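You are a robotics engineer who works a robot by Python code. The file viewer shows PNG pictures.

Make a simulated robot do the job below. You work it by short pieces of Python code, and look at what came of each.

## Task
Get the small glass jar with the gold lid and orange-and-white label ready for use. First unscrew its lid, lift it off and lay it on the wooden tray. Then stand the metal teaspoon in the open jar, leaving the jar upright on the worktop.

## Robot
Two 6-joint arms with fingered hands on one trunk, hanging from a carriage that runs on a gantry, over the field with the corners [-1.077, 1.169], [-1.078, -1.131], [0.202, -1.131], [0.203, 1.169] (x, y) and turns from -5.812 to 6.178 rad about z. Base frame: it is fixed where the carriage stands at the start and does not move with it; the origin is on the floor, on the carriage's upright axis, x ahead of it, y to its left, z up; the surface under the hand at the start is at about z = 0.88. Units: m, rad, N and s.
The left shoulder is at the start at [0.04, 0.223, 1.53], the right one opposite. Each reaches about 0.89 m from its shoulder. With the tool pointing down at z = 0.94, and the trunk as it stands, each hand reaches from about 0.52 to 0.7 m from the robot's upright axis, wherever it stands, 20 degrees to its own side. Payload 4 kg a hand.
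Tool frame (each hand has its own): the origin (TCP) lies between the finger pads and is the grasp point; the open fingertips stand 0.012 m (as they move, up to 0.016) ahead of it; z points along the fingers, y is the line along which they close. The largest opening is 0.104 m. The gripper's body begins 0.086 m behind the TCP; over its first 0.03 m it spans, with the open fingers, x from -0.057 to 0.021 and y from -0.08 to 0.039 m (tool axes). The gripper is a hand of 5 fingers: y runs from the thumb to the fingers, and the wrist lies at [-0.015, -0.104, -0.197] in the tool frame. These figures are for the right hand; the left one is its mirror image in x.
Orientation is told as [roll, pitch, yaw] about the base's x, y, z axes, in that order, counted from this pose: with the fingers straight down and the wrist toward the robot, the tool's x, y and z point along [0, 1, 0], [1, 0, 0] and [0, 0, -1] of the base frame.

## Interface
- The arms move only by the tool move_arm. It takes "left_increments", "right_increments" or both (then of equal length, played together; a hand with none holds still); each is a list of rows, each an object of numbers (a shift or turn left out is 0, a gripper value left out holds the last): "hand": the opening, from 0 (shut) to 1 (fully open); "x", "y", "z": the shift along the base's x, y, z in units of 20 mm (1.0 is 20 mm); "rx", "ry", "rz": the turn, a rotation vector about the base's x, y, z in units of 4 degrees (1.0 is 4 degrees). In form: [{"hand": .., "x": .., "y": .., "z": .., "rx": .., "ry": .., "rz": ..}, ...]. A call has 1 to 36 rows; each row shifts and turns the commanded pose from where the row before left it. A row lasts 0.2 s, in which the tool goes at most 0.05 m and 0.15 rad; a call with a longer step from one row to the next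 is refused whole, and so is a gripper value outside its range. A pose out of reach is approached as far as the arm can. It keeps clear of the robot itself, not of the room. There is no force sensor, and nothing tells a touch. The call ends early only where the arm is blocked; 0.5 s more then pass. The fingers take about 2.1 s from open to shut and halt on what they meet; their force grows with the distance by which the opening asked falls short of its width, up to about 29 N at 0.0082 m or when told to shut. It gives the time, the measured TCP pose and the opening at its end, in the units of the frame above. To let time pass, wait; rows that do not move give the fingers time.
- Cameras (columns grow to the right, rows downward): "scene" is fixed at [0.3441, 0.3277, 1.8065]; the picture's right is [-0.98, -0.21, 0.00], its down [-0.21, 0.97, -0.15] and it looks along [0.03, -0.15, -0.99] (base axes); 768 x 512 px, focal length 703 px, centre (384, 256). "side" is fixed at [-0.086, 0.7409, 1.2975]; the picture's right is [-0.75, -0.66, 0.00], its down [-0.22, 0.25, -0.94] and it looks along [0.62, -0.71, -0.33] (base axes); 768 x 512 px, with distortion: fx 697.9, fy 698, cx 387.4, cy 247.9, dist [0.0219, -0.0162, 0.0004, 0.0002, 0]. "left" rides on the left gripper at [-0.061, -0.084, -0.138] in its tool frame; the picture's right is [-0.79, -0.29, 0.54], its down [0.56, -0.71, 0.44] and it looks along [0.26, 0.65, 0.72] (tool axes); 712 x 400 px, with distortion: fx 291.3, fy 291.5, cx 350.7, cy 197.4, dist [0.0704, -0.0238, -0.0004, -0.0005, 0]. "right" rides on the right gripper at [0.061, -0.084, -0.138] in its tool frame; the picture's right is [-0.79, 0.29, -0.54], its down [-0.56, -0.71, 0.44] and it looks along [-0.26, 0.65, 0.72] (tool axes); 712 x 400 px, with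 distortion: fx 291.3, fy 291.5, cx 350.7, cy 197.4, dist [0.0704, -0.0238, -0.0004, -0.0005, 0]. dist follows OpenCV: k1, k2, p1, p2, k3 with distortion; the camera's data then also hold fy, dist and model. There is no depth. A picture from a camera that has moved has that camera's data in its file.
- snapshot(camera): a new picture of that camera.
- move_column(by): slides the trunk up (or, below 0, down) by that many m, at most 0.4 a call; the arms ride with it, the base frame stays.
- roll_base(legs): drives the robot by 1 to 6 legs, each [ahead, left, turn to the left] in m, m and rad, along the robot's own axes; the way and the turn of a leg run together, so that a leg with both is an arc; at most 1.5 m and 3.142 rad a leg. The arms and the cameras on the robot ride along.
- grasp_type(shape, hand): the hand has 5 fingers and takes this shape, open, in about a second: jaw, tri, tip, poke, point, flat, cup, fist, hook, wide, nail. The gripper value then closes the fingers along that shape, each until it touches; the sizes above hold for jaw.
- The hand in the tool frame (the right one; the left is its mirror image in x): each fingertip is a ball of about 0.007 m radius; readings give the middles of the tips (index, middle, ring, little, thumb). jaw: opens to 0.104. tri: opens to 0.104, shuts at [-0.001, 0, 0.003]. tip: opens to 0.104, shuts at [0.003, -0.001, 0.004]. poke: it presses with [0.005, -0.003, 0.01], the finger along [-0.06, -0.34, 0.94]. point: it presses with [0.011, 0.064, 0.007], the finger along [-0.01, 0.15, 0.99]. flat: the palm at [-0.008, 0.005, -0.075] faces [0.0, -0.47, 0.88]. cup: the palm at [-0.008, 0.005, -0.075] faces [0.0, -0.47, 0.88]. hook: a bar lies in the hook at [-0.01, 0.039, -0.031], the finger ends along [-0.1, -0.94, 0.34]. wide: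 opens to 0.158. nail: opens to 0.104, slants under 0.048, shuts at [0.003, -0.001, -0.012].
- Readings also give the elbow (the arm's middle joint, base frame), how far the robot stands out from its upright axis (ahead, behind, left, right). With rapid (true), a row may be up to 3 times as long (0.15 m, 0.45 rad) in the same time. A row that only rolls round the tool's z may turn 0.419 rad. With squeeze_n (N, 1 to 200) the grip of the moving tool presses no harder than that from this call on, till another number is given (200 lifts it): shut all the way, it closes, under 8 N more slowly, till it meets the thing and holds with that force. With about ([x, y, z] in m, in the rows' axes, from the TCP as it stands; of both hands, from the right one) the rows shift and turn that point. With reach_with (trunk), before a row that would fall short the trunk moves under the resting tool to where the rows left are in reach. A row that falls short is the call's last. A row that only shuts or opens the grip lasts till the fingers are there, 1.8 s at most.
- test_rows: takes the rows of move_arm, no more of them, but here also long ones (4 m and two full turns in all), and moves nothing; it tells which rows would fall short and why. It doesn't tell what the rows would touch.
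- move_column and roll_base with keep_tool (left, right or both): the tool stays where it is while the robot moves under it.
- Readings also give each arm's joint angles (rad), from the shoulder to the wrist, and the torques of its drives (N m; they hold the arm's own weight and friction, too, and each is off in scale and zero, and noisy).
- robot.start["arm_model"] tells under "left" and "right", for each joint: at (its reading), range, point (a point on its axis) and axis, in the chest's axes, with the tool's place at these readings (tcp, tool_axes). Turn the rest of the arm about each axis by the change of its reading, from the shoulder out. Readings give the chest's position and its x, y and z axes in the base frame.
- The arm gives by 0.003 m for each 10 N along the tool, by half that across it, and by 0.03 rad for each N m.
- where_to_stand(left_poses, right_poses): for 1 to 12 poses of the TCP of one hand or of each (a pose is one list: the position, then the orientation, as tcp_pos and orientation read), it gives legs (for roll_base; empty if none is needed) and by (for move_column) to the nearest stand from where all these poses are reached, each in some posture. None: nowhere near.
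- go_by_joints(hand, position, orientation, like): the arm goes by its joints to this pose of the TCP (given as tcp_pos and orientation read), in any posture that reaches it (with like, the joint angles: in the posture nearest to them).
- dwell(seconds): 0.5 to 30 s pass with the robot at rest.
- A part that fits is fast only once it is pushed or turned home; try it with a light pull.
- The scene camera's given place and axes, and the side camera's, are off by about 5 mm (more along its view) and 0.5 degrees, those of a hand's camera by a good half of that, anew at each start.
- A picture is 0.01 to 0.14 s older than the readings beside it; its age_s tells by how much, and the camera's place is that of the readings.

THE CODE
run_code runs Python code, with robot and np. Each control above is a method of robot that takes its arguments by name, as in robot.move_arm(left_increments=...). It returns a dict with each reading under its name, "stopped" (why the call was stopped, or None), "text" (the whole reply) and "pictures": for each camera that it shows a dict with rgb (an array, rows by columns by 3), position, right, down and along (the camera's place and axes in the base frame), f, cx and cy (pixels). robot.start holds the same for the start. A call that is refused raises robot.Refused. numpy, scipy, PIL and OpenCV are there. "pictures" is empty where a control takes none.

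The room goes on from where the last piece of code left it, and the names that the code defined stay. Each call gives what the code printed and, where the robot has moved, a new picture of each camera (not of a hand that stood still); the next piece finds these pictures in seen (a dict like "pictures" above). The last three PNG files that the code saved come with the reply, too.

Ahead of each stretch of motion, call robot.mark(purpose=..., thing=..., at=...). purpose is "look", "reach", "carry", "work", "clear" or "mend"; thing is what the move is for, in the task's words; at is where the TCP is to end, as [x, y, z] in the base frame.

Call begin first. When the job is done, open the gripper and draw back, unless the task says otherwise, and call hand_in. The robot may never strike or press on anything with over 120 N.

Request:
begin()

```text
The code runs in /workdir/runs/start0.
t: 0.0
left_tcp_pos: [0.3681, 0.3731, 1.1179]
left_orientation: [0.0, 0.002, -0.001]
left_width: 0.1034
left_shape: jaw
left_fingertips: [[-0.0104, 0.0581, 0.0032], [0.0101, 0.0592, 0.004], [0.0307, 0.0596, -0.0001], [0.0555, 0.0548, -0.0183], [-0.0003, -0.059, 0.0015]]
left_joint angles: [-0.461, 0.742, 0.0, 2.292, 0.346, -1.1, 0.524]
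left_joint torques: [3.16, 9.64, -0.38, 4.89, -0.85, 0.56, 0.0]
left_elbow: [-0.0447, 0.455, 1.2865]
right_tcp_pos: [0.6226, 0.0068, 0.9818]
right_orientation: [0.0, 0.001, 0.0]
right_width: 0.1037
right_shape: jaw
right_fingertips: [[0.0112, 0.058, 0.0038], [-0.0092, 0.0598, 0.0042], [-0.0304, 0.0591, 0.0001], [-0.0542, 0.0556, -0.0184], [0.0, -0.0591, 0.0013]]
right_joint angles: [0.534, -0.276, 0.0, 0.874, 2.752, 0.796, -2.894]
right_joint torques: [16.83, -6.07, 0.4, 8.11, 0.71, -0.67, 0.06]
right_elbow: [0.2344, -0.1289, 1.2608]
trunk travel left (down, up): [-0.703, 0.097]
robot x, y, heading: [0.0015, -0.0016, 0.004]
stands out: [0.699, 0.119, 0.535, 0.292]
chest position: [0.0009, 0.0011, 1.5305]
chest axes: [[1.0, 0.0, 0.0], [0.0, 1.0, 0.0], [0.0, 0.0, 1.0]]
at 0 s; pictures: scene, right, left, side
```

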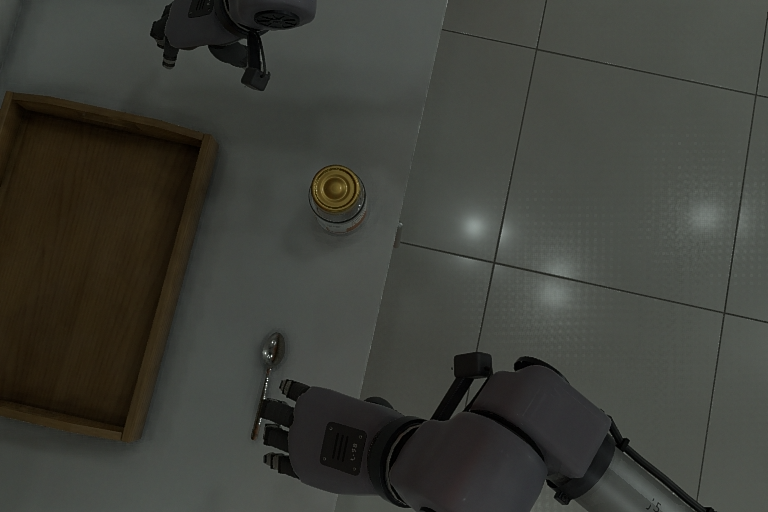

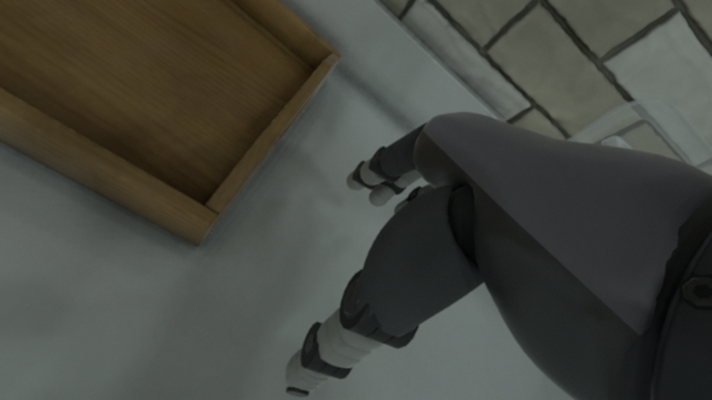

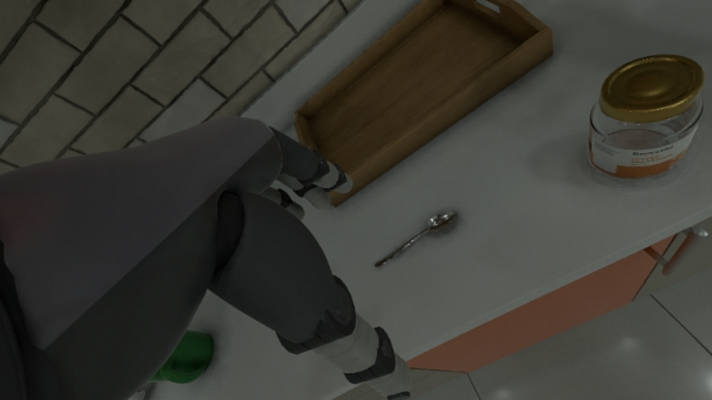

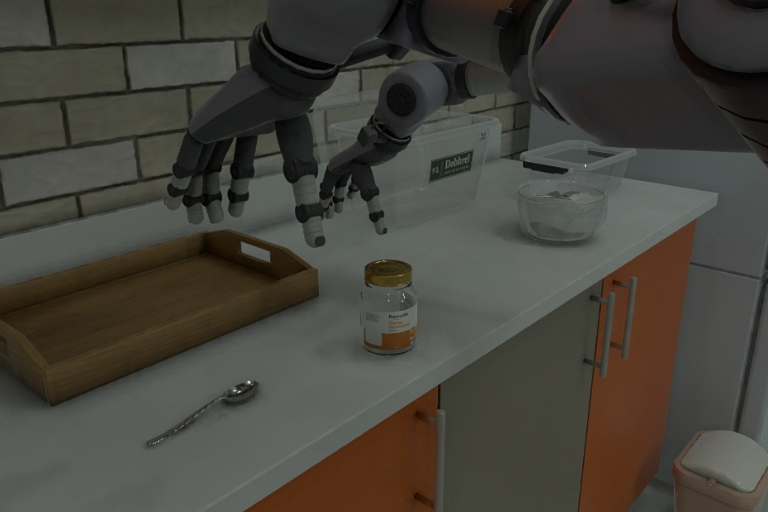

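```python
import numpy as np, cv2
from PIL import Image
s=robot.start
print(s.keys())
for k,v in s['pictures'].items():
    print(k,{a:(b if a!='rgb' else b.shape) for a,b in v.items()})
print(s['arm_model'])
print(s['text'])
def crop(p,x0,y0,x1,y1,k,name,gain=1.6):
    im=p['rgb'][y0:y1,x0:x1].astype(float)
    im=np.clip(255*(im/255*gain)**0.8,0,255).astype(np.uint8)
    im=cv2.resize(im,None,fx=k,fy=k,interpolation=cv2.INTER_CUBIC)
    Image.fromarray(im).save(name)
P=s['pictures']
crop(P['scene'],280,140,400,260,8,'a.png')
crop(P['side'],330,240,450,370,8,'b.png')
crop(P['left'],570,40,712,200,6,'c.png')
```

```text
dict_keys(['stopped', 'text', 't', 'left_tcp_pos', 'left_orientation', 'left_width', 'left_shape', 'left_fingertips', 'left_joint angles', 'left_joint torques', 'left_elbow', 'right_tcp_pos', 'right_orientation', 'right_width', 'right_shape', 'right_fingertips', 'right_joint angles', 'right_joint torques', 'right_elbow', 'trunk travel left (down, up)', 'robot x, y, heading', 'stands out', 'chest position', 'chest axes', 'pictures', 'arm_model'])
scene {'position': array([0.3441, 0.3277, 1.8065]), 'right': array([-0.9781, -0.2083,  0.    ]), 'down': array([-0.2058,  0.9664, -0.154 ]), 'along': array([ 0.0321, -0.1506, -0.9881]), 'f': 703.4, 'cx': 384.0, 'cy': 256.0, 'age_s': 0.112, 'rgb': (512, 768, 3)}
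right {'position': array([0.5391, 0.0671, 1.1186]), 'right': array([ 0.2879, -0.7889,  0.5428]), 'down': array([-0.7056, -0.558 , -0.4367]), 'along': array([ 0.6475, -0.2574, -0.7173]), 'f': 291.3, 'cx': 350.7, 'cy': 197.4, 'fy': 291.5, 'dist': array([ 0.0704, -0.0238, -0.0004, -0.0005,  0.    ]), 'model': 'radial', 'age_s': 0.117, 'rgb': (400, 712, 3)}
left {'position': array([0.2843, 0.3119, 1.2564]), 'right': array([-0.2875, -0.7901, -0.5413]), 'down': array([-0.7062,  0.5567, -0.4375]), 'along': array([ 0.6471,  0.2565, -0.718 ]), 'f': 291.3, 'cx': 350.7, 'cy': 197.4, 'fy': 291.5, 'dist': array([ 0.0704, -0.0238, -0.0004, -0.0005,  0.    ]), 'model': 'radial', 'age_s': 0.101, 'rgb': (400, 712, 3)}
side {'position': array([-0.086 ,  0.7409,  1.2975]), 'right': array([-0.7521, -0.6591,  0.    ]), 'down': array([-0.2203,  0.2514, -0.9425]), 'along': array([ 0.6211, -0.7088, -0.3343]), 'f': 697.9, 'cx': 387.4, 'cy': 247.9, 'fy': 698.0, 'dist': array([ 0.0219, -0.0162,  0.0004,  0.0002,  0.    ]), 'model': 'radial', 'age_s': 0.118, 'rgb': (512, 768, 3)}
{'left': {'at': [-0.46042, 0.74159, 0.0, 2.29179, 0.34627, -1.10026, 0.52395], 'range': [[-1.15192, 2.96706], [-0.40143, 2.56563], [0.0, 0.0], [0.03491, 2.51327], [-2.86234, 2.86234], [-2.00713, 2.00713], [-3.00197, 3.00197]], 'point': [[0.04, 0.1523, 0.0], [0.04, 0.223, 0.0], [0.0062, 0.2927, -0.0682], [-0.0457, 0.4554, -0.2408], [0.0527, 0.4267, -0.2545], [0.2644, 0.3872, -0.2142], [0.2975, 0.3872, -0.2581]], 'axis': [[0.0, -1.0, 0.0], [0.8958, 0.0, -0.4444], [0.0, 0.0, 0.0], [-0.3002, -0.7374, -0.6051], [-0.8892, 0.4459, -0.1023], [-0.3996, -0.8658, -0.3011], [-0.6018, 0.0, 0.7986]], 'slides': [False, False, False, False, False, False, False], 'tcp': [0.3689, 0.3722, -0.4115], 'tool_axes': [[0.0001, 1.0, 0.0001], [1.0,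 -0.0001, 0.0], [0.0, 0.0001, -1.0]]}, 'right': {'at': [0.53459, -0.27576, 0.0, 0.87371, 2.75273, 0.79622, -2.89358], 'range': [[-1.15192, 2.96706], [-0.40143, 2.56563], [0.0, 0.0], [0.03491, 2.51327], [-2.86234, 2.86234], [-2.00713, 2.00713], [-3.00197, 3.00197]], 'point': [[0.04, -0.1524, 0.0], [0.04, -0.223, 0.0], [0.0906, -0.1949, -0.0855], [0.2348, -0.1293, -0.2695], [0.3257, -0.1057, -0.3125], [0.5182, -0.0083, -0.3514], [0.5513, -0.0084, -0.3953]], 'axis': [[0.0, -1.0, 0.0], [-0.8604, 0.0, -0.5095], [0.0, 0.0, 0.0], [0.1387, -0.9622, -0.2342], [0.9745, 0.1748, -0.1409], [-0.1953, 0.9695, -0.1479], [0.6024, -0.0004, -0.7982]], 'slides': [False, False, False, False, False, False, False], 'tcp': [0.6228, 0.0066, -0.5485], 'tool_axes': [[0.0007, 1.0, 0.0], [1.0, -0.0007, 0.0007], [0.0007, 0.0, -1.0]]}}
t: 0.0
left_tcp_pos: [0.3681, 0.3731, 1.1179]
left_orientation: [0.0, 0.002, -0.001]
left_width: 0.1034
left_shape: jaw
left_fingertips: [[-0.0104, 0.0581, 0.0032], [0.0101, 0.0592, 0.004], [0.0307, 0.0596, -0.0001], [0.0555, 0.0548, -0.0183], [-0.0003, -0.059, 0.0015]]
left_joint angles: [-0.461, 0.742, 0.0, 2.292, 0.346, -1.1, 0.524]
left_joint torques: [3.16, 9.64, -0.38, 4.89, -0.85, 0.56, 0.0]
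left_elbow: [-0.0447, 0.455, 1.2865]
right_tcp_pos: [0.6226, 0.0068, 0.9818]
right_orientation: [0.0, 0.001, 0.0]
right_width: 0.1037
right_shape: jaw
right_fingertips: [[0.0112, 0.058, 0.0038], [-0.0092, 0.0598, 0.0042], [-0.0304, 0.0591, 0.0001], [-0.0542, 0.0556, -0.0184], [0.0, -0.0591, 0.0013]]
right_joint angles: [0.534, -0.276, 0.0, 0.874, 2.752, 0.796, -2.894]
right_joint torques: [16.83, -6.07, 0.4, 8.11, 0.71, -0.67, 0.06]
right_elbow: [0.2344, -0.1289, 1.2608]
trunk travel left (down, up): [-0.703, 0.097]
robot x, y, heading: [0.0015, -0.0016, 0.004]
stands out: [0.699, 0.119, 0.535, 0.292]
chest position: [0.0009, 0.0011, 1.5305]
chest axes: [[1.0, 0.0, 0.0], [0.0, 1.0, 0.0], [0.0, 0.0, 1.0]]
at 0 s; pictures: a.png, b.png, c.png
```

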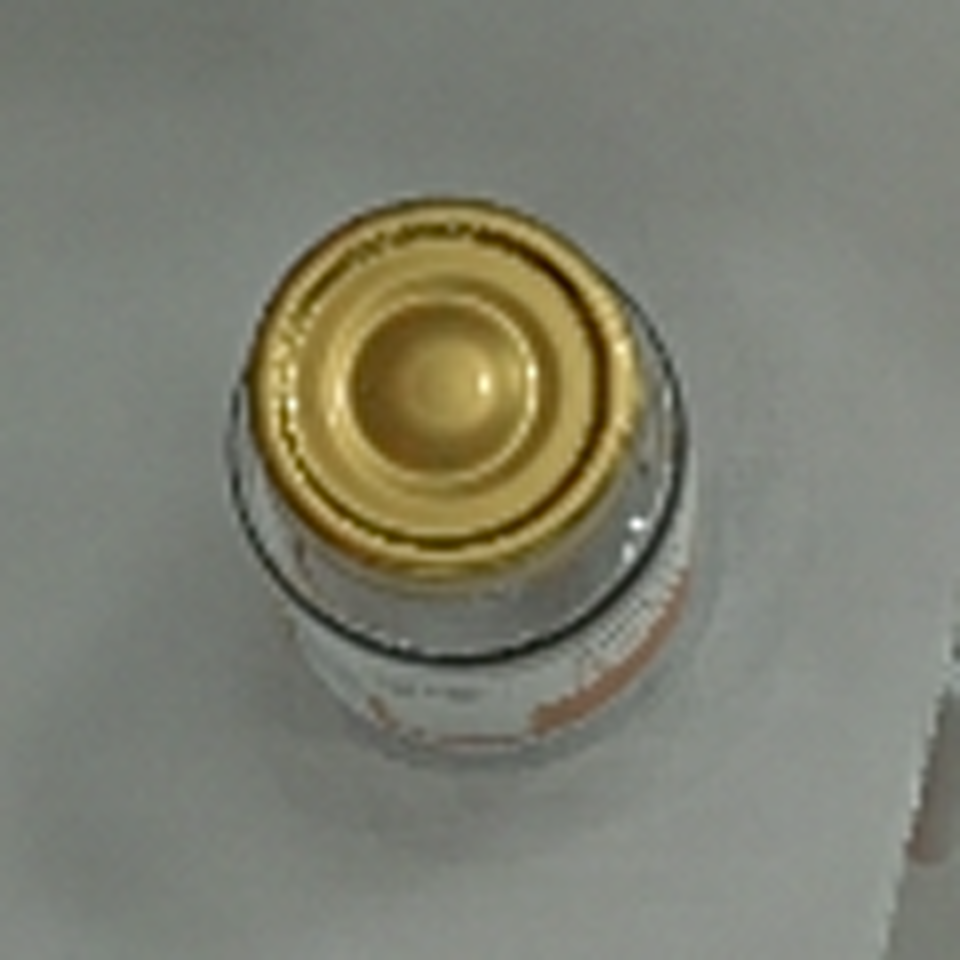

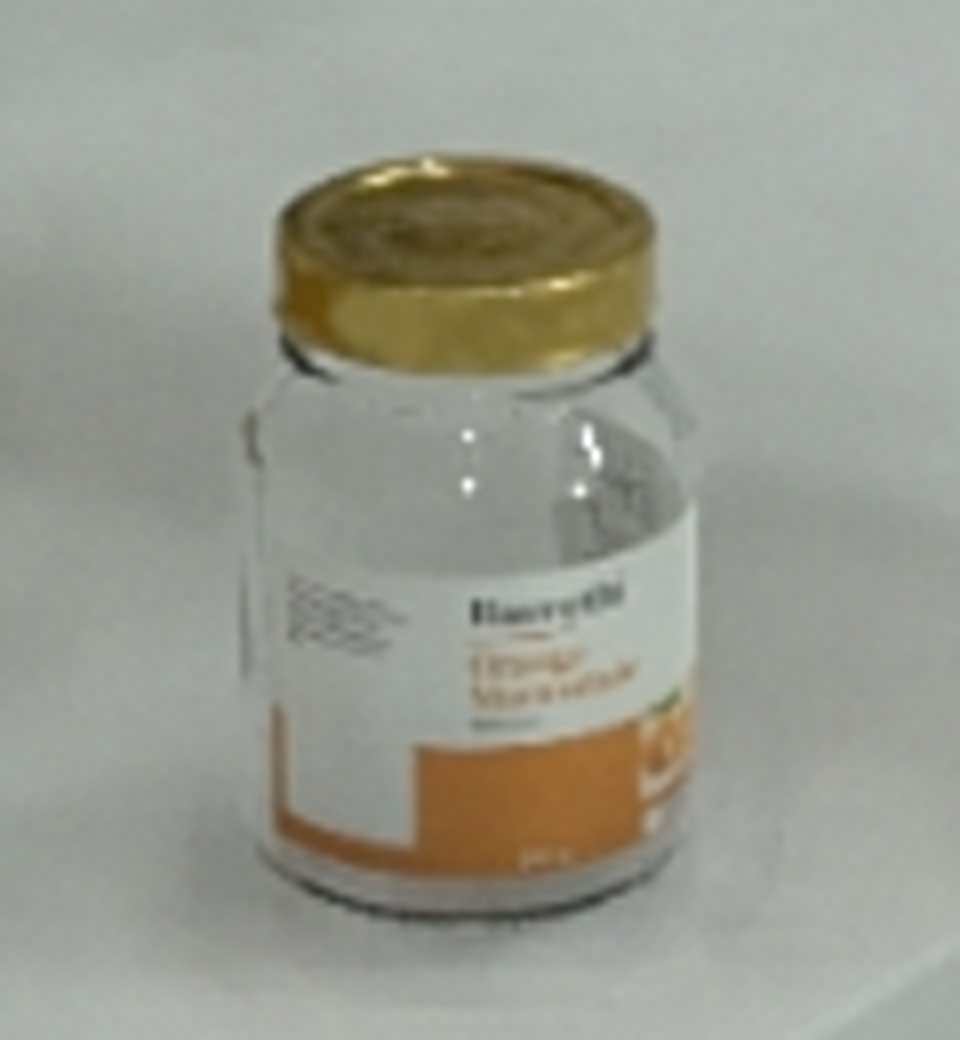

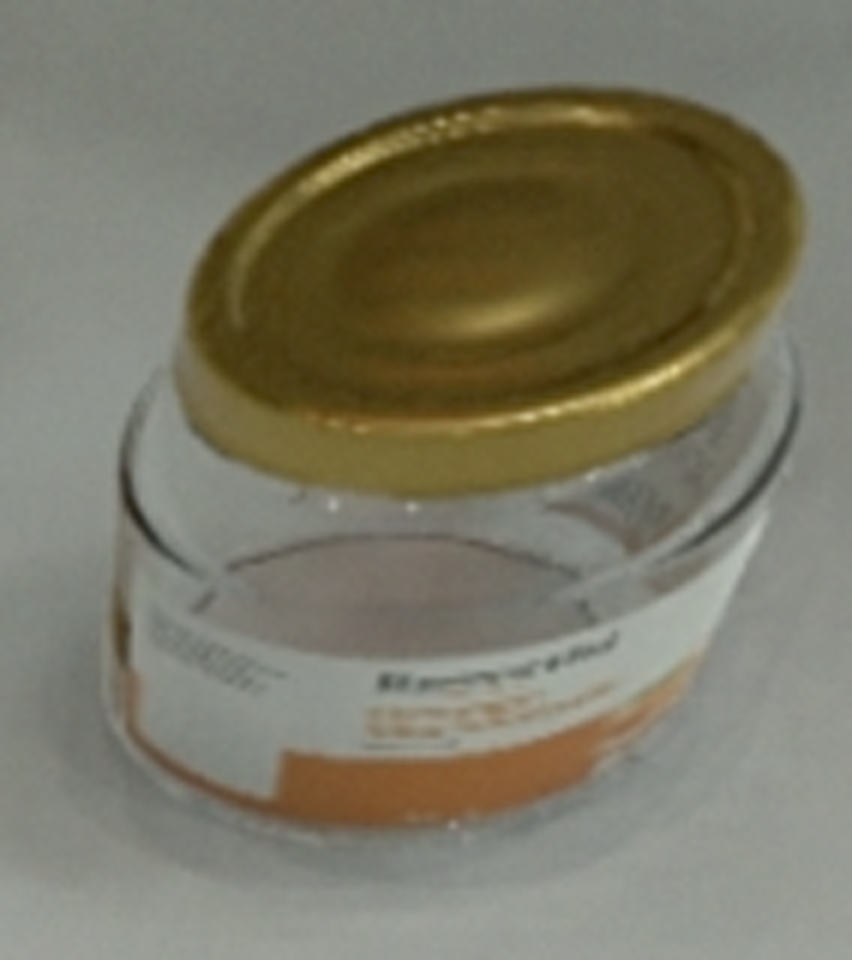

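```python
def ray(p,u,v):
    fx=p['f']; fy=p.get('fy',fx)
    K=np.array([[fx,0,p['cx']],[0,fy,p['cy']],[0,0,1]])
    d=np.array(p.get('dist',np.zeros(5)),float)
    xy=cv2.undistortPoints(np.array([[[u,v]]],float),K,d)[0,0]
    r=xy[0]*np.array(p['right'])+xy[1]*np.array(p['down'])+np.array(p['along'])
    return np.array(p['position']),r/np.linalg.norm(r)
def proj(p,X):
    X=np.atleast_2d(X)-np.array(p['position'])
    c=np.stack([X@p['right'],X@p['down'],X@p['along']],1)
    fx=p['f']; fy=p.get('fy',fx)
    K=np.array([[fx,0,p['cx']],[0,fy,p['cy']],[0,0,1]])
    d=np.array(p.get('dist',np.zeros(5)),float)
    uv,_=cv2.projectPoints(c,np.zeros(3),np.zeros(3),K,d)
    return uv[:,0]
def onz(p,u,v,z):
    o,r=ray(p,u,v); return o+r*(z-o[2])/r[2]
def tri(*obs):
    A=np.zeros((3,3));b=np.zeros(3);R=[]
    for p,u,v in obs:
        o,r=ray(p,u,v);M=np.eye(3)-np.outer(r,r);A+=M;b+=M@o;R.append((o,M))
    X=np.linalg.solve(A,b)
    return X,[round(float(np.linalg.norm(M@(X-o))),4) for o,M in R]
np.set_printoptions(precision=4,suppress=True)
sc,sd,lf,rt=P['scene'],P['side'],P['left'],P['right']
def c2(x0,y0,k,u,v): return (x0+(u+.5)/k-.5,y0+(v+.5)/k-.5)
print('lid top',tri((sc,*c2(280,140,8,443,385)),(sd,*c2(330,240,8,465,222)),(lf,*c2(570,40,6,500,255))))
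print('lid top',tri((sc,*c2(280,140,8,443,385)),(sd,*c2(330,240,8,465,222))))
print('spoon end',tri((sc,253,438),(sd,148,444),(lf,376,265)))
print('spoon tip',tri((sc,277,333),(sd,258,383),(lf,457,211)))
print('tray corner',tri((sc,217,136),(sd,318,269),(lf,552,28),(rt,216,213)))
crop(sc,220,320,320,450,8,'a.png')
crop(sd,135,365,275,460,8,'b.png')
crop(lf,360,195,470,280,10,'c.png')
```

```text
lid top (array([0.4439, 0.1321, 0.9856]), [0.0023, 0.0023, 0.0046])
lid top (array([0.4456, 0.1338, 0.9857]), [0.0, 0.0])
spoon end (array([0.4879, 0.4515, 0.8766]), [0.0022, 0.0011, 0.002])
spoon tip (array([0.4879, 0.3124, 0.8851]), [0.0035, 0.0015, 0.0021])
tray corner (array([0.6259, 0.0818, 0.9231]), [0.0065, 0.0021, 0.0024, 0.0072])
at 0 s; pictures: a.png, b.png, c.png
```

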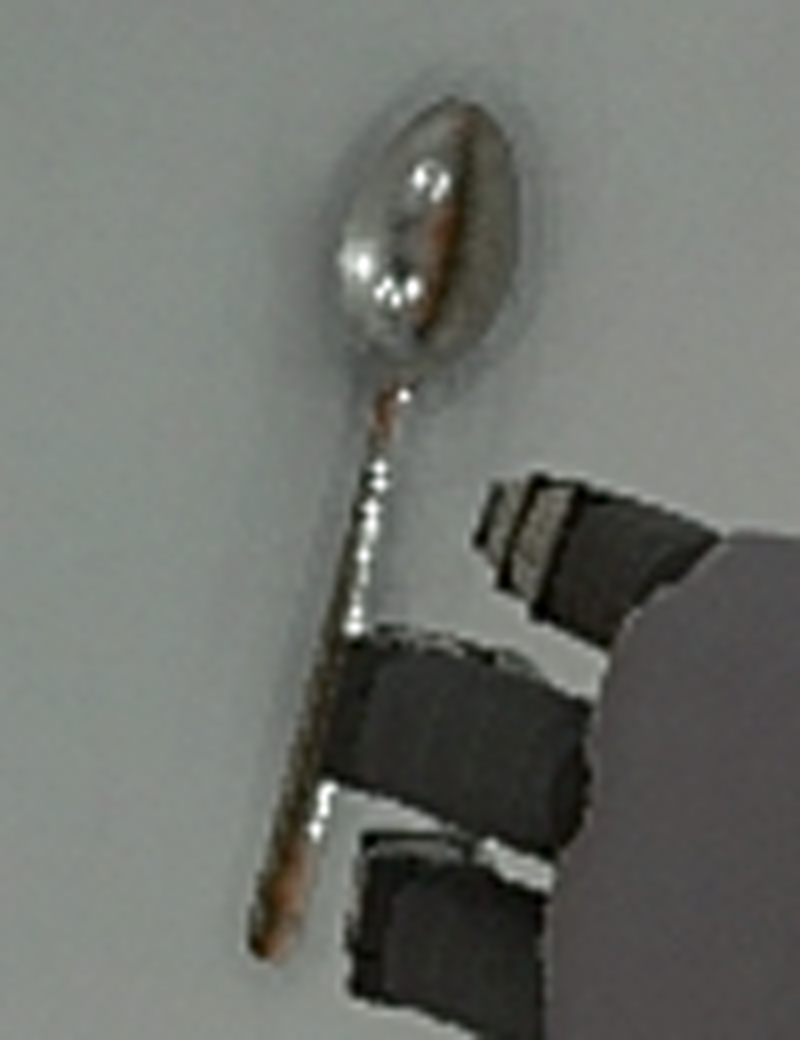

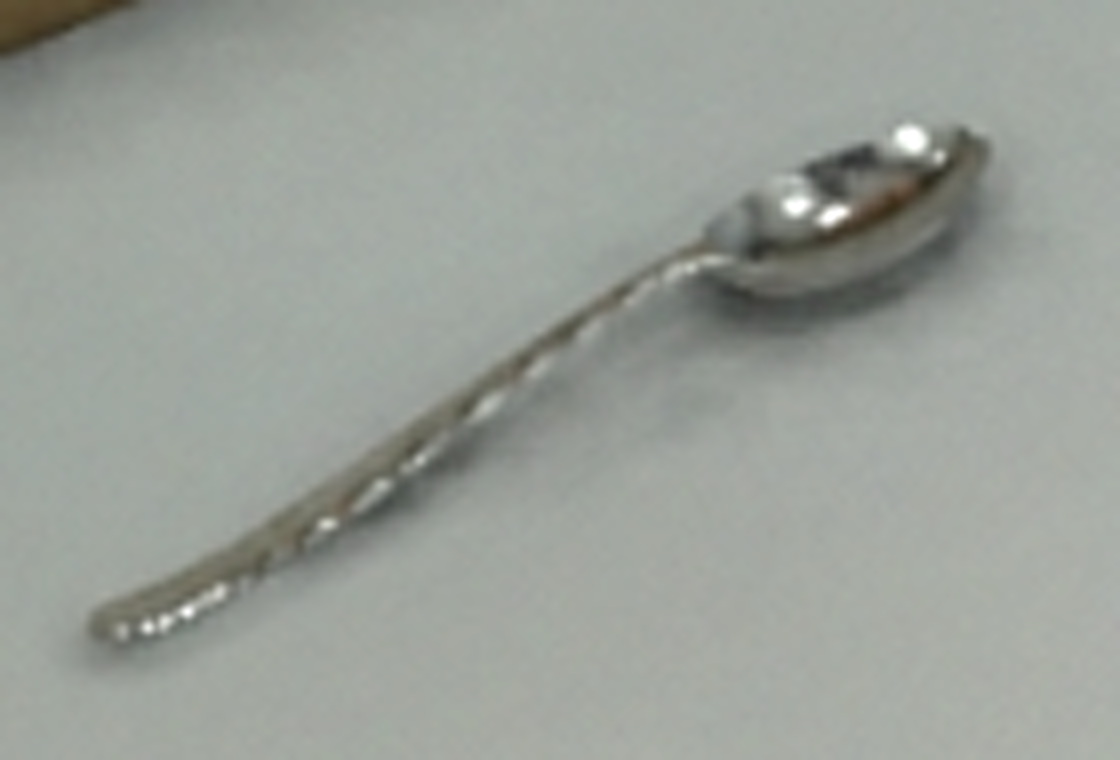

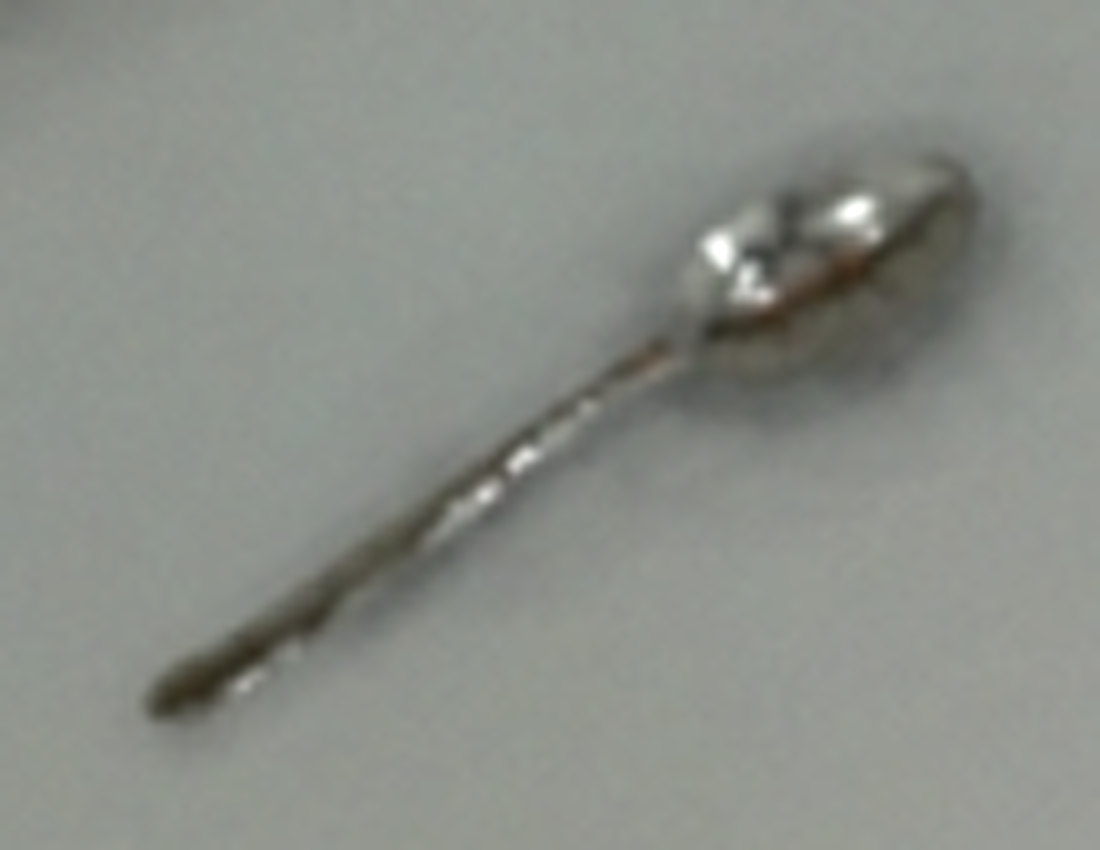

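```python
from scipy.spatial.transform import Rotation as Rot
from scipy.optimize import least_squares
AM=s['arm_model']
R0=np.array([[0,1,0],[1,0,0],[0,0,-1.]]).T
def ori2R(o): return Rot.from_euler('xyz',o).as_matrix()@R0
def R2ori(R): return Rot.from_matrix(R@R0.T).as_euler('xyz')
def rod(a,t):
    K=np.array([[0,-a[2],a[1]],[a[2],0,-a[0]],[-a[1],a[0],0]])
    return np.eye(3)+np.sin(t)*K+(1-np.cos(t))*K@K
JI=[0,1,3,4,5,6]
MD={}
for h in AM:
    m=AM[h]
    MD[h]=dict(at=np.array(m['at'])[JI],rg=np.array(m['range'])[JI],pt=np.array(m['point'])[JI],ax=np.array([np.array(a)/np.linalg.norm(a) for a in np.array(m['axis'])[JI]]),tcp=np.array(m['tcp']),R=np.array(m['tool_axes']).T)
def fk(h,q,full=False):
    m=MD[h];R=np.eye(3);t=np.zeros(3);pts=[];axs=[]
    for i in range(6):
        p=R@m['pt'][i]+t;a=R@m['ax'][i];pts.append(p);axs.append(a)
        Q=rod(a,q[i]-m['at'][i]);R=Q@R;t=Q@(t-p)+p
    if full: return R@m['tcp']+t,R@m['R'],np.array(pts),np.array(axs)
    return R@m['tcp']+t,R@m['R']
def rv(R):
    return Rot.from_matrix(R).as_rotvec()
def ik(h,p,R,q0,it=40):
    m=MD[h];q=np.array(q0,float)
    for _ in range(it):
        pp,RR,pts,axs=fk(h,q,True)
        e=np.r_[p-pp,0.3*rv(R@RR.T)]
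        if np.linalg.norm(e)<1e-4: return q,True
        J=np.r_[np.cross(axs,pp-pts).T,0.3*axs.T]
        dq=np.linalg.solve(J.T@J+1e-5*np.eye(6),J.T@e)
        n=np.abs(dq).max()
        if n>0.4:dq*=0.4/n
        q=np.clip(q+dq,m['rg'][:,0],m['rg'][:,1])
    return q,False
rng=np.random.default_rng(0)
def allik(h,p,R,n=25):
    S=[];m=MD[h]
    for _ in range(n):
        q,ok=ik(h,p,R,rng.uniform(m['rg'][:,0],m['rg'][:,1]))
        if ok and not any(np.abs(q-x).max()<0.05 for x in S):S.append(q)
    return S
def Rz(a): return rod([0,0,1],a)
def Rx(a): return rod([1,0,0],a)
def Ry(a): return rod([0,1,0],a)
D=np.radians
chest=np.array([0.0,0.0,1.5305])
J0=np.array([0.445,0.133])
for h in ['right','left']:
    print(h)
    for yaw in range(-150,181,30):
        S=allik(h,np.r_[J0,0.982]-chest,Rz(D(yaw))@R0,14)
        print(yaw,[np.round(q,2).tolist() for q in S])
```

```text
right
-150 []
-120 []
-90 []
-60 []
-30 []
0 []
30 []
60 []
90 [[0.35, -0.38, 0.95, -2.84, 1.25, 1.6]]
120 [[0.65, -0.36, 0.46, -2.8, 1.35, 1.19]]
150 []
180 []
left
-150 [[0.54, 0.01, 0.84, -2.81, 1.94, 0.54]]
-120 [[0.38, -0.12, 1.25, 0.48, -1.91, -1.93], [0.41, 0.09, 1.0, -2.52, 1.76, 1.01]]
-90 [[0.24, 0.13, 1.22, -2.36, 1.51, 1.47]]
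-60 [[0.06, -0.13, 1.67, 0.43, -1.41, -1.06]]
-30 [[-0.06, -0.26, 1.74, 0.1, -1.14, -0.63], [-0.05, 0.09, 1.62, -2.69, 1.02, 2.52]]
0 []
30 []
60 [[-0.02, -0.37, 1.7, 2.22, 1.33, -2.1]]
90 []
120 []
150 [[0.53, -0.37, 0.76, -0.49, -1.96, 2.88]]
180 []
at 0 s; pictures: none, as the robot has not moved
```

```python
import time
def margin(h,q):
    m=MD[h];return min((q-m['rg'][:,0]).min(),(m['rg'][:,1]-q).min())
def yawrange(h,p,q0,y0,mg=0.08):
    out=[]
    for sg in(-1,1):
        q=q0.copy();y=y0
        while abs(y-y0)<400:
            q2,ok=ik(h,p,Rz(D(y+sg*10))@R0,q,15)
            if not ok or margin(h,q2)<mg or np.abs(q2-q).max()>0.6 or q2[2]<0.3:break
            q=q2;y+=sg*10
        out.append(y)
    return out
t0=time.time()
for dz in(-0.55,-0.45,-0.35):
  for jx in(0.3,0.4,0.5):
    for jy in(-0.25,-0.1,0.05):
        p=np.array([jx,jy,dz]);res=[]
        for y0 in(40,):
            for q in allik('right',p,Rz(D(y0))@R0,6):
                if margin('right',q)>0.08: res.append((yawrange('right',p,q,y0),np.round(q,1).tolist()))
        print(dz,jx,jy,res)
print(time.time()-t0)
```

```text
-0.55 0.3 -0.25 [([-30, 110], [-0.5, 0.2, 2.1, 0.6, -1.1, -0.7])]
-0.55 0.3 -0.1 []
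-0.55 0.3 0.05 []
-0.55 0.4 -0.25 [([20, 130], [-0.1, 0.4, 1.6, -2.2, 1.0, 2.3]), ([-130, 110], [-0.2, 0.2, 1.9, 0.6, -1.2, -0.7])]
-0.55 0.4 -0.1 [([30, 130], [-0.1, 0.0, 1.7, -2.7, 1.1, 2.3])]
-0.55 0.4 0.05 []
-0.55 0.5 -0.25 [([10, 130], [0.2, 0.3, 1.3, -2.3, 1.0, 2.2]), ([-150, 140], [0.1, 0.1, 1.6, 0.6, -1.2, -0.8])]
-0.55 0.5 -0.1 [([30, 140], [0.1, -0.3, 1.5, 0.2, -1.2, -0.8])]
-0.55 0.5 0.05 []
-0.45 0.3 -0.25 [([-10, 100], [-0.5, 0.4, 2.4, 0.6, -1.3, -0.4]), ([40, 110], [-0.5, 0.9, 2.1, -2.2, 0.9, 2.7])]
-0.45 0.3 -0.1 [([40, 100], [-0.4, 0.1, 2.2, -2.7, 1.3, 2.5])]
-0.45 0.3 0.05 []
-0.45 0.4 -0.25 []
-0.45 0.4 -0.1 [([40, 100], [-0.1, 0.1, 2.0, -2.7, 1.4, 2.5])]
-0.45 0.4 0.05 []
-0.45 0.5 -0.25 [([-110, 90], [0.2, 0.2, 1.8, 0.6, -1.5, -0.6])]
-0.45 0.5 -0.1 []
-0.45 0.5 0.05 []
-0.35 0.3 -0.25 []
-0.35 0.3 -0.1 []
-0.35 0.3 0.05 []
-0.35 0.4 -0.25 [([-10, 80], [-0.0, 0.4, 2.4, 0.7, -1.7, -0.3]), ([0, 40], [-1.0, 2.3, 2.1, -1.0, -0.2, 2.7])]
-0.35 0.4 -0.1 [([40, 80], [0.1, 0.1, 2.2, -2.7, 1.7, 2.7])]
-0.35 0.4 0.05 []
-0.35 0.5 -0.25 [([30, 90], [0.3, 0.5, 1.7, -2.2, 1.4, 2.6]), ([-40, 70], [0.3, 0.2, 2.0, 0.6, -1.7, -0.4])]
-0.35 0.5 -0.1 []
-0.35 0.5 0.05 []
3.5617270469665527
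at 0 s; pictures: none, as the robot has not moved
```

```python
def holdR(h,phi,th,roll=0):
    z=np.array([np.cos(phi)*np.cos(th),np.sin(phi)*np.cos(th),-np.sin(th)])
    up=np.array([np.cos(phi)*np.sin(th),np.sin(phi)*np.sin(th),np.cos(th)])
    x=up if h=='right' else -up
    return np.stack([x,np.cross(z,x),z],1)@Rz(roll)
t0=time.time()
for dz in(-0.58,-0.53,-0.48):
  for jx in(0.35,0.42,0.5):
    for jy in(0.1,0.15,0.2,0.25):
        p=np.array([jx,jy,dz]);res=[]
        for y0 in(-60,):
            q,ok=ik('left',p,Rz(D(y0))@R0,[0,0,1.7,0.3,-1.3,-1.0])
            if ok and margin('left',q)>0.05: res.append(yawrange('left',p,q,y0,0.05))
        hs=[]
        for phi in(45,70,95,120):
            for q in allik('right',p-[0,0,0.04],holdR('right',D(phi),D(12)),5):
                if margin('right',q)>0.05: hs.append((phi,np.round(q,1).tolist()))
        print(dz,jx,jy,res,hs)
print(time.time()-t0)
```

```text
-0.58 0.35 0.1 [[-120, -50]] [(70, [-0.2, -0.2, 1.0, 2.2, -0.7, -1.3]), (95, [0.1, -0.2, 0.4, -1.2, 1.0, 1.8]), (95, [0.0, -0.2, 0.9, 1.7, -0.9, -0.8])]
-0.58 0.35 0.15 [[-120, -20]] [(70, [-0.1, -0.3, 0.7, 2.3, -0.7, -1.5]), (95, [0.1, -0.3, 0.8, 1.7, -0.9, -0.9])]
-0.58 0.35 0.2 [[-120, 20]] []
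-0.58 0.35 0.25 [[-120, 140]] []
-0.58 0.42 0.1 [[-180, -30]] [(70, [0.1, -0.2, 0.7, 2.3, -0.7, -1.3])]
-0.58 0.42 0.15 [[-140, -10]] []
-0.58 0.42 0.2 [[-130, 40]] []
-0.58 0.42 0.25 [[-130, 150]] []
-0.58 0.5 0.1 [[-120, -20]] []
-0.58 0.5 0.15 [[-130, 20]] []
-0.58 0.5 0.2 [[-120, 130]] []
-0.58 0.5 0.25 [[-120, 130]] []
-0.53 0.35 0.1 [[-100, -60]] [(70, [-0.3, -0.3, 1.4, 1.8, -0.6, -0.9]), (120, [0.1, -0.2, 1.0, 1.3, -1.3, -0.5])]
-0.53 0.35 0.15 [[-100, -30]] [(95, [-0.1, -0.3, 1.2, 1.4, -0.9, -0.6]), (95, [-0.1, -0.3, 0.7, -1.4, 0.9, 2.0]), (120, [0.3, -0.2, 0.3, -1.6, 1.1, 2.0]), (120, [0.2, -0.3, 0.9, 1.3, -1.2, -0.6])]
-0.53 0.35 0.2 [[-100, 0]] []
-0.53 0.35 0.25 [[-110, 50]] []
-0.53 0.42 0.1 [[-110, -40]] [(70, [-0.1, -0.3, 1.2, 1.8, -0.5, -0.8]), (95, [0.1, -0.2, 0.6, -1.3, 0.9, 2.0]), (95, [0.1, -0.2, 1.1, 1.5, -0.9, -0.5])]
-0.53 0.42 0.15 [[-110, -20]] [(95, [0.2, -0.3, 0.4, -1.3, 0.8, 1.9])]
-0.53 0.42 0.2 [[-110, 20]] []
-0.53 0.42 0.25 [[-110, 130]] []
-0.53 0.5 0.1 [[-150, -30]] [(70, [0.1, -0.3, 0.9, 2.0, -0.5, -0.9])]
-0.53 0.5 0.15 [[-160, 0]] [(70, [0.2, -0.3, 0.6, 2.2, -0.5, -1.3])]
-0.53 0.5 0.2 [[-170, 60]] []
-0.53 0.5 0.25 [[-170, 160]] []
-0.48 0.35 0.1 [] [(95, [-0.2, -0.3, 1.1, -1.6, 0.9, 2.3])]
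-0.48 0.35 0.15 [[-90, -40]] [(120, [0.1, -0.3, 0.8, -1.8, 1.2, 2.4]), (120, [0.1, -0.3, 1.2, 1.1, -1.3, -0.4])]
-0.48 0.35 0.2 [[-90, -10]] []
-0.48 0.35 0.25 [[-100, 30]] []
-0.48 0.42 0.1 [[-90, -50]] [(95, [-0.0, -0.2, 0.9, -1.5, 0.9, 2.3]), (95, [-0.0, -0.3, 1.4, 1.3, -0.9, -0.3]), (120, [0.3, -0.2, 1.0, 1.3, -1.3, -0.4]), (120, [0.3, -0.2, 0.5, -1.7, 1.2, 2.3])]
-0.48 0.42 0.15 [[-90, -30]] [(95, [0.0, -0.3, 0.8, -1.5, 0.8, 2.2]), (120, [0.3, -0.3, 0.9, 1.2, -1.2, -0.4])]
-0.48 0.42 0.2 [[-90, 0]] []
-0.48 0.42 0.25 [[-100, 50]] []
-0.48 0.5 0.1 [[-110, -40]] [(95, [0.2, -0.2, 1.1, 1.4, -0.9, -0.4]), (95, [0.3, -0.2, 0.6, -1.4, 0.9, 2.2])]
-0.48 0.5 0.15 [[-110, -10]] [(95, [0.3, -0.3, 0.9, 1.3, -0.8, -0.4]), (95, [0.3, -0.3, 0.4, -1.3, 0.8, 2.1])]
-0.48 0.5 0.2 [[-100, 20]] []
-0.48 0.5 0.25 [[-100, 120]] []
26.100012063980103
at 0 s; pictures: none, as the robot has not moved
```

```python
def brod(a,t):
    K=np.zeros((len(t),3,3));K[:,0,1]=-a[:,2];K[:,0,2]=a[:,1];K[:,1,0]=a[:,2];K[:,1,2]=-a[:,0];K[:,2,0]=-a[:,1];K[:,2,1]=a[:,0]
    return np.eye(3)+np.sin(t)[:,None,None]*K+(1-np.cos(t))[:,None,None]*(K@K)
def bfk(h,q):
    m=MD[h];n=len(q);R=np.tile(np.eye(3),(n,1,1));t=np.zeros((n,3));pts=[];axs=[]
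    for i in range(6):
        p=R@m['pt'][i]+t;a=R@m['ax'][i];pts.append(p);axs.append(a)
        Q=brod(a,q[:,i]-m['at'][i]);R=Q@R;t=np.einsum('nij,nj->ni',Q,t-p)+p
    return R@m['tcp']+t,R@m['R'],np.stack(pts,1),np.stack(axs,1)
def bik(h,p,R,q0,it=30):
    m=MD[h];q=np.array(q0,float)
    for _ in range(it):
        pp,RR,pts,axs=bfk(h,q)
        e=np.c_[p-pp,0.3*Rot.from_matrix(R@RR.transpose(0,2,1)).as_rotvec()]
        J=np.concatenate([np.cross(axs,pp[:,None]-pts),0.3*axs],2)
        dq=np.linalg.solve(J@J.transpose(0,2,1)+1e-5*np.eye(6),(J@e[:,:,None]))[:,:,0]
        n=np.abs(dq).max(1,keepdims=True);dq*=np.minimum(1,0.4/np.maximum(n,1e-9))
        q=np.clip(q+dq,m['rg'][:,0],m['rg'][:,1])
    ok=np.linalg.norm(e,axis=1)<3e-4
    mg=np.minimum((q-m['rg'][:,0]).min(1),(m['rg'][:,1]-q).min(1))
    return q,ok,mg
import itertools
G=np.array(list(itertools.product([0.4,0.445,0.48,0.52,0.56],[0.133,0.16,0.19,0.22],[-0.58,-0.548,-0.52,-0.49,-0.46])))
n=len(G);t0=time.time()
qs,ok0,mg=bik('left',G,np.tile(Rz(D(-70))@R0,(n,1,1)),np.tile([0,0,1.7,0.3,-1.3,-1.0],(n,1)))
rngs=np.zeros((n,2))
for k,sg in enumerate((-1,1)):
    q=qs.copy();alive=ok0&(mg>0.05);rngs[:,k]=-70
    for y in range(-70+sg*5,sg*185,sg*5):
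        q2,ok,m2=bik('left',G,np.tile(Rz(D(y))@R0,(n,1,1)),q,6)
        alive=alive&ok&(m2>0.05)&(q2[:,2]>0.3);q=q2;rngs[alive,k]=y
HS=[(a,b) for a in(60,75,90,105,120) for b in(5,15,25)]
best=[[] for _ in G]
for a,b in HS:
    for fam,seed in(('A',[0.2,-0.3,0.8,1.6,-0.8,-0.7]),('B',[0.2,-0.2,0.6,-1.4,0.9,2.0])):
        q,ok,m2=bik('right',G-[0,0,0.04],np.tile(holdR('right',D(a),D(b)),(n,1,1)),np.tile(seed,(n,1)),20)
        for i in np.where(ok&(m2>0.04)&(q[:,2]>0.25))[0]:best[i].append(f'{fam}{a}/{b}')
for i in np.argsort(-(rngs[:,1]-rngs[:,0])):
    if best[i] and rngs[i,1]-rngs[i,0]>=100: print(G[i],rngs[i],' '.join(best[i]))
print(time.time()-t0)
```

```text
[ 0.56  0.19 -0.49] [-125.  125.] A75/15
[ 0.445  0.19  -0.58 ] [-175.   40.] A90/25
[ 0.445  0.16  -0.58 ] [-180.   10.] A60/25 A90/25
[ 0.48   0.16  -0.548] [-180.   10.] A75/15 B90/25
[ 0.48   0.133 -0.548] [-180.  -10.] A60/15 A75/15 A90/15 A90/25 B90/25 A105/25
[ 0.445  0.133 -0.58 ] [-180.  -10.] A60/25 A75/25 A90/25 B90/25
[ 0.48  0.16 -0.58] [-145.   20.] A75/25
[ 0.52  0.16 -0.52] [-145.   15.] A60/15 A75/15 B90/25
[ 0.4   0.19 -0.58] [-125.   25.] A105/25
[ 0.48  0.19 -0.52] [-120.   25.] A90/15
[ 0.48   0.133 -0.58 ] [-145.    0.] A60/25 A75/25 A90/25
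[ 0.445  0.19  -0.548] [-120.   25.] A75/15 A90/15
[ 0.56  0.16 -0.46] [-135.   10.] A60/5 A75/5 A90/15 B90/15 B90/25 A105/25
[ 0.56  0.16 -0.49] [-125.   20.] A60/15 A75/15
[ 0.52   0.133 -0.52 ] [-145.   -5.] A60/15 A75/15 A90/15 A90/25 B90/25 A105/25
[ 0.56   0.133 -0.46 ] [-135.   -5.] A60/5 A75/5 A90/5 A90/15 B90/15 B90/25 A105/25
[ 0.52   0.133 -0.548] [-130.    0.] A60/25 A75/25 A90/25
[ 0.4   0.16 -0.58] [-130.    0.] A75/15 A90/15 A105/25
[ 0.52  0.16 -0.49] [-120.    5.] A60/5 A75/5 A90/15 B90/15 B90/25 A105/25
[ 0.56   0.133 -0.49 ] [-125.    0.] A60/15 A75/15 A90/15 A90/25 B90/25
[ 0.52  0.19 -0.46] [-105.   20.] A90/5 A105/15 B105/25
[ 0.445  0.19  -0.52 ] [-110.   15.] A75/5 A105/15 B105/25
[ 0.445  0.16  -0.548] [-125.    0.] A60/15 A75/15 A90/15 A105/25
[ 0.4    0.19  -0.548] [-115.   10.] A105/15 B105/25 A120/25
[ 0.4   0.22 -0.49] [-100.   20.] B120/25
[ 0.56   0.133 -0.52 ] [-115.    5.] A90/25
[ 0.48  0.19 -0.49] [-105.   15.] A90/5 A105/15 B105/25
[ 0.52   0.133 -0.49 ] [-130.  -10.] A60/5 A75/5 A90/5 A90/15 B90/15 B90/25 A105/25 B105/25
[ 0.4    0.133 -0.58 ] [-135.  -15.] A60/15 A75/15 A90/15 A90/25 B90/25 A105/25 B105/25
[ 0.48  0.16 -0.52] [-120.    0.] A75/5 A90/15 B90/15 B90/25 A105/25 B105/25
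[ 0.445  0.22  -0.46 ] [-95.  20.] B120/25
[ 0.48   0.133 -0.52 ] [-125.  -15.] A60/5 A75/5 A75/15 A90/15 B90/15 B90/25 A105/15 A105/25 B105/25
[ 0.445  0.133 -0.548] [-125.  -15.] A60/15 A75/15 A90/15 B90/15 A90/25 B90/25 A105/25 B105/25
[ 0.4   0.19 -0.52] [-105.    5.] A90/5 A105/5 B105/15 B105/25 A120/15 B120/25
[ 0.52  0.16 -0.46] [-105.    0.] A90/5 B90/5 B90/15 B90/25 A105/15 B105/25
[ 0.445  0.16  -0.52 ] [-110.   -5.] A60/5 A75/5 A90/5 A90/15 B90/15 A105/15 B105/25 A120/25
[ 0.4   0.22 -0.46] [-95.  10.] B120/15
[ 0.445  0.19  -0.49 ] [-100.    5.] A90/5 A105/5 B105/15 B105/25 B120/25
[ 0.48  0.19 -0.46] [-95.  10.] A105/5 B105/15 B105/25 B120/25
[ 0.4    0.16  -0.548] [-115.  -10.] A75/5 A90/5 A90/15 B90/15 A105/15 B105/25 A120/25
[ 0.4   0.19 -0.49] [-100.    0.] A105/5 B105/5 B105/15 B120/15 B120/25
[ 0.48  0.16 -0.49] [-105.   -5.] A75/5 A90/5 B90/15 B90/25 A105/15 B105/25 A120/25
3.4219534397125244
at 0 s; pictures: none, as the robot has not moved
```

```python
def tips(r,h):
    R=ori2R(r[h+'_orientation']);return np.array(r[h+'_tcp_pos'])+np.array(r[h+'_fingertips'])@R.T
def view(p,box,k,name,pts=(),lines=(),gain=1.6,grid=False):
    x0,y0,x1,y1=box
    im=p['rgb'][y0:y1,x0:x1].astype(float)
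    im=np.clip(255*(im/255*gain)**0.8,0,255).astype(np.uint8)
    im=np.ascontiguousarray(cv2.resize(im,None,fx=k,fy=k,interpolation=cv2.INTER_CUBIC))
    f=lambda uv:(uv-[x0,y0]+.5)*k-.5
    for X in pts:
        for u in f(proj(p,X)): cv2.circle(im,(int(round(u[0])),int(round(u[1]))),3,(255,0,0),-1)
    for X in lines:
        cv2.polylines(im,[np.round(f(proj(p,X))).astype(np.int32)],False,(0,255,0),1)
    if name: Image.fromarray(im).save(name)
    return im
T=[tips(s,'left'),tips(s,'right')]
view(sd,(150,150,410,260),5,'a.png',T)
a=view(sc,(140,0,200,80),8,None,T);b=view(sc,(245,370,305,480),8,None,T)
Image.fromarray(np.hstack([np.pad(a,((0,240),(0,0),(0,0))),b])).save('b.png')
view(sd,(300,80,740,280),3,'c.png')
for nme,uv in dict(bowl_base=(562,232),bowl_front=(562,244),box_fl=(385,230),box_fr=(475,203),edge1=(717,196),edge2=(220,497),tray_b=(319,297),tray_b2=(52,407),jar_front=(389,354)).items(): print(nme,onz(sd,*uv,0.877))
for uv in[(446,5),(400,222),(365,392)]:print(onz(sc,*uv,0.877))
```

```text
bowl_base [ 0.503  -0.4409  0.877 ]
bowl_front [ 0.4692 -0.3772  0.877 ]
box_fl [ 0.7673 -0.2258  0.877 ]
box_fr [ 0.7451 -0.5     0.877 ]
edge1 [ 0.3653 -0.9087  0.877 ]
edge2 [0.3679 0.4507 0.877 ]
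tray_b [0.6271 0.0832 0.877 ]
tray_b2 [0.6283 0.4827 0.877 ]
jar_front [0.43  0.149 0.877]
[ 0.3633 -0.1841  0.877 ]
[0.3629 0.1362 0.877 ]
[0.3612 0.3659 0.877 ]
at 0 s; pictures: a.png, b.png, c.png
```

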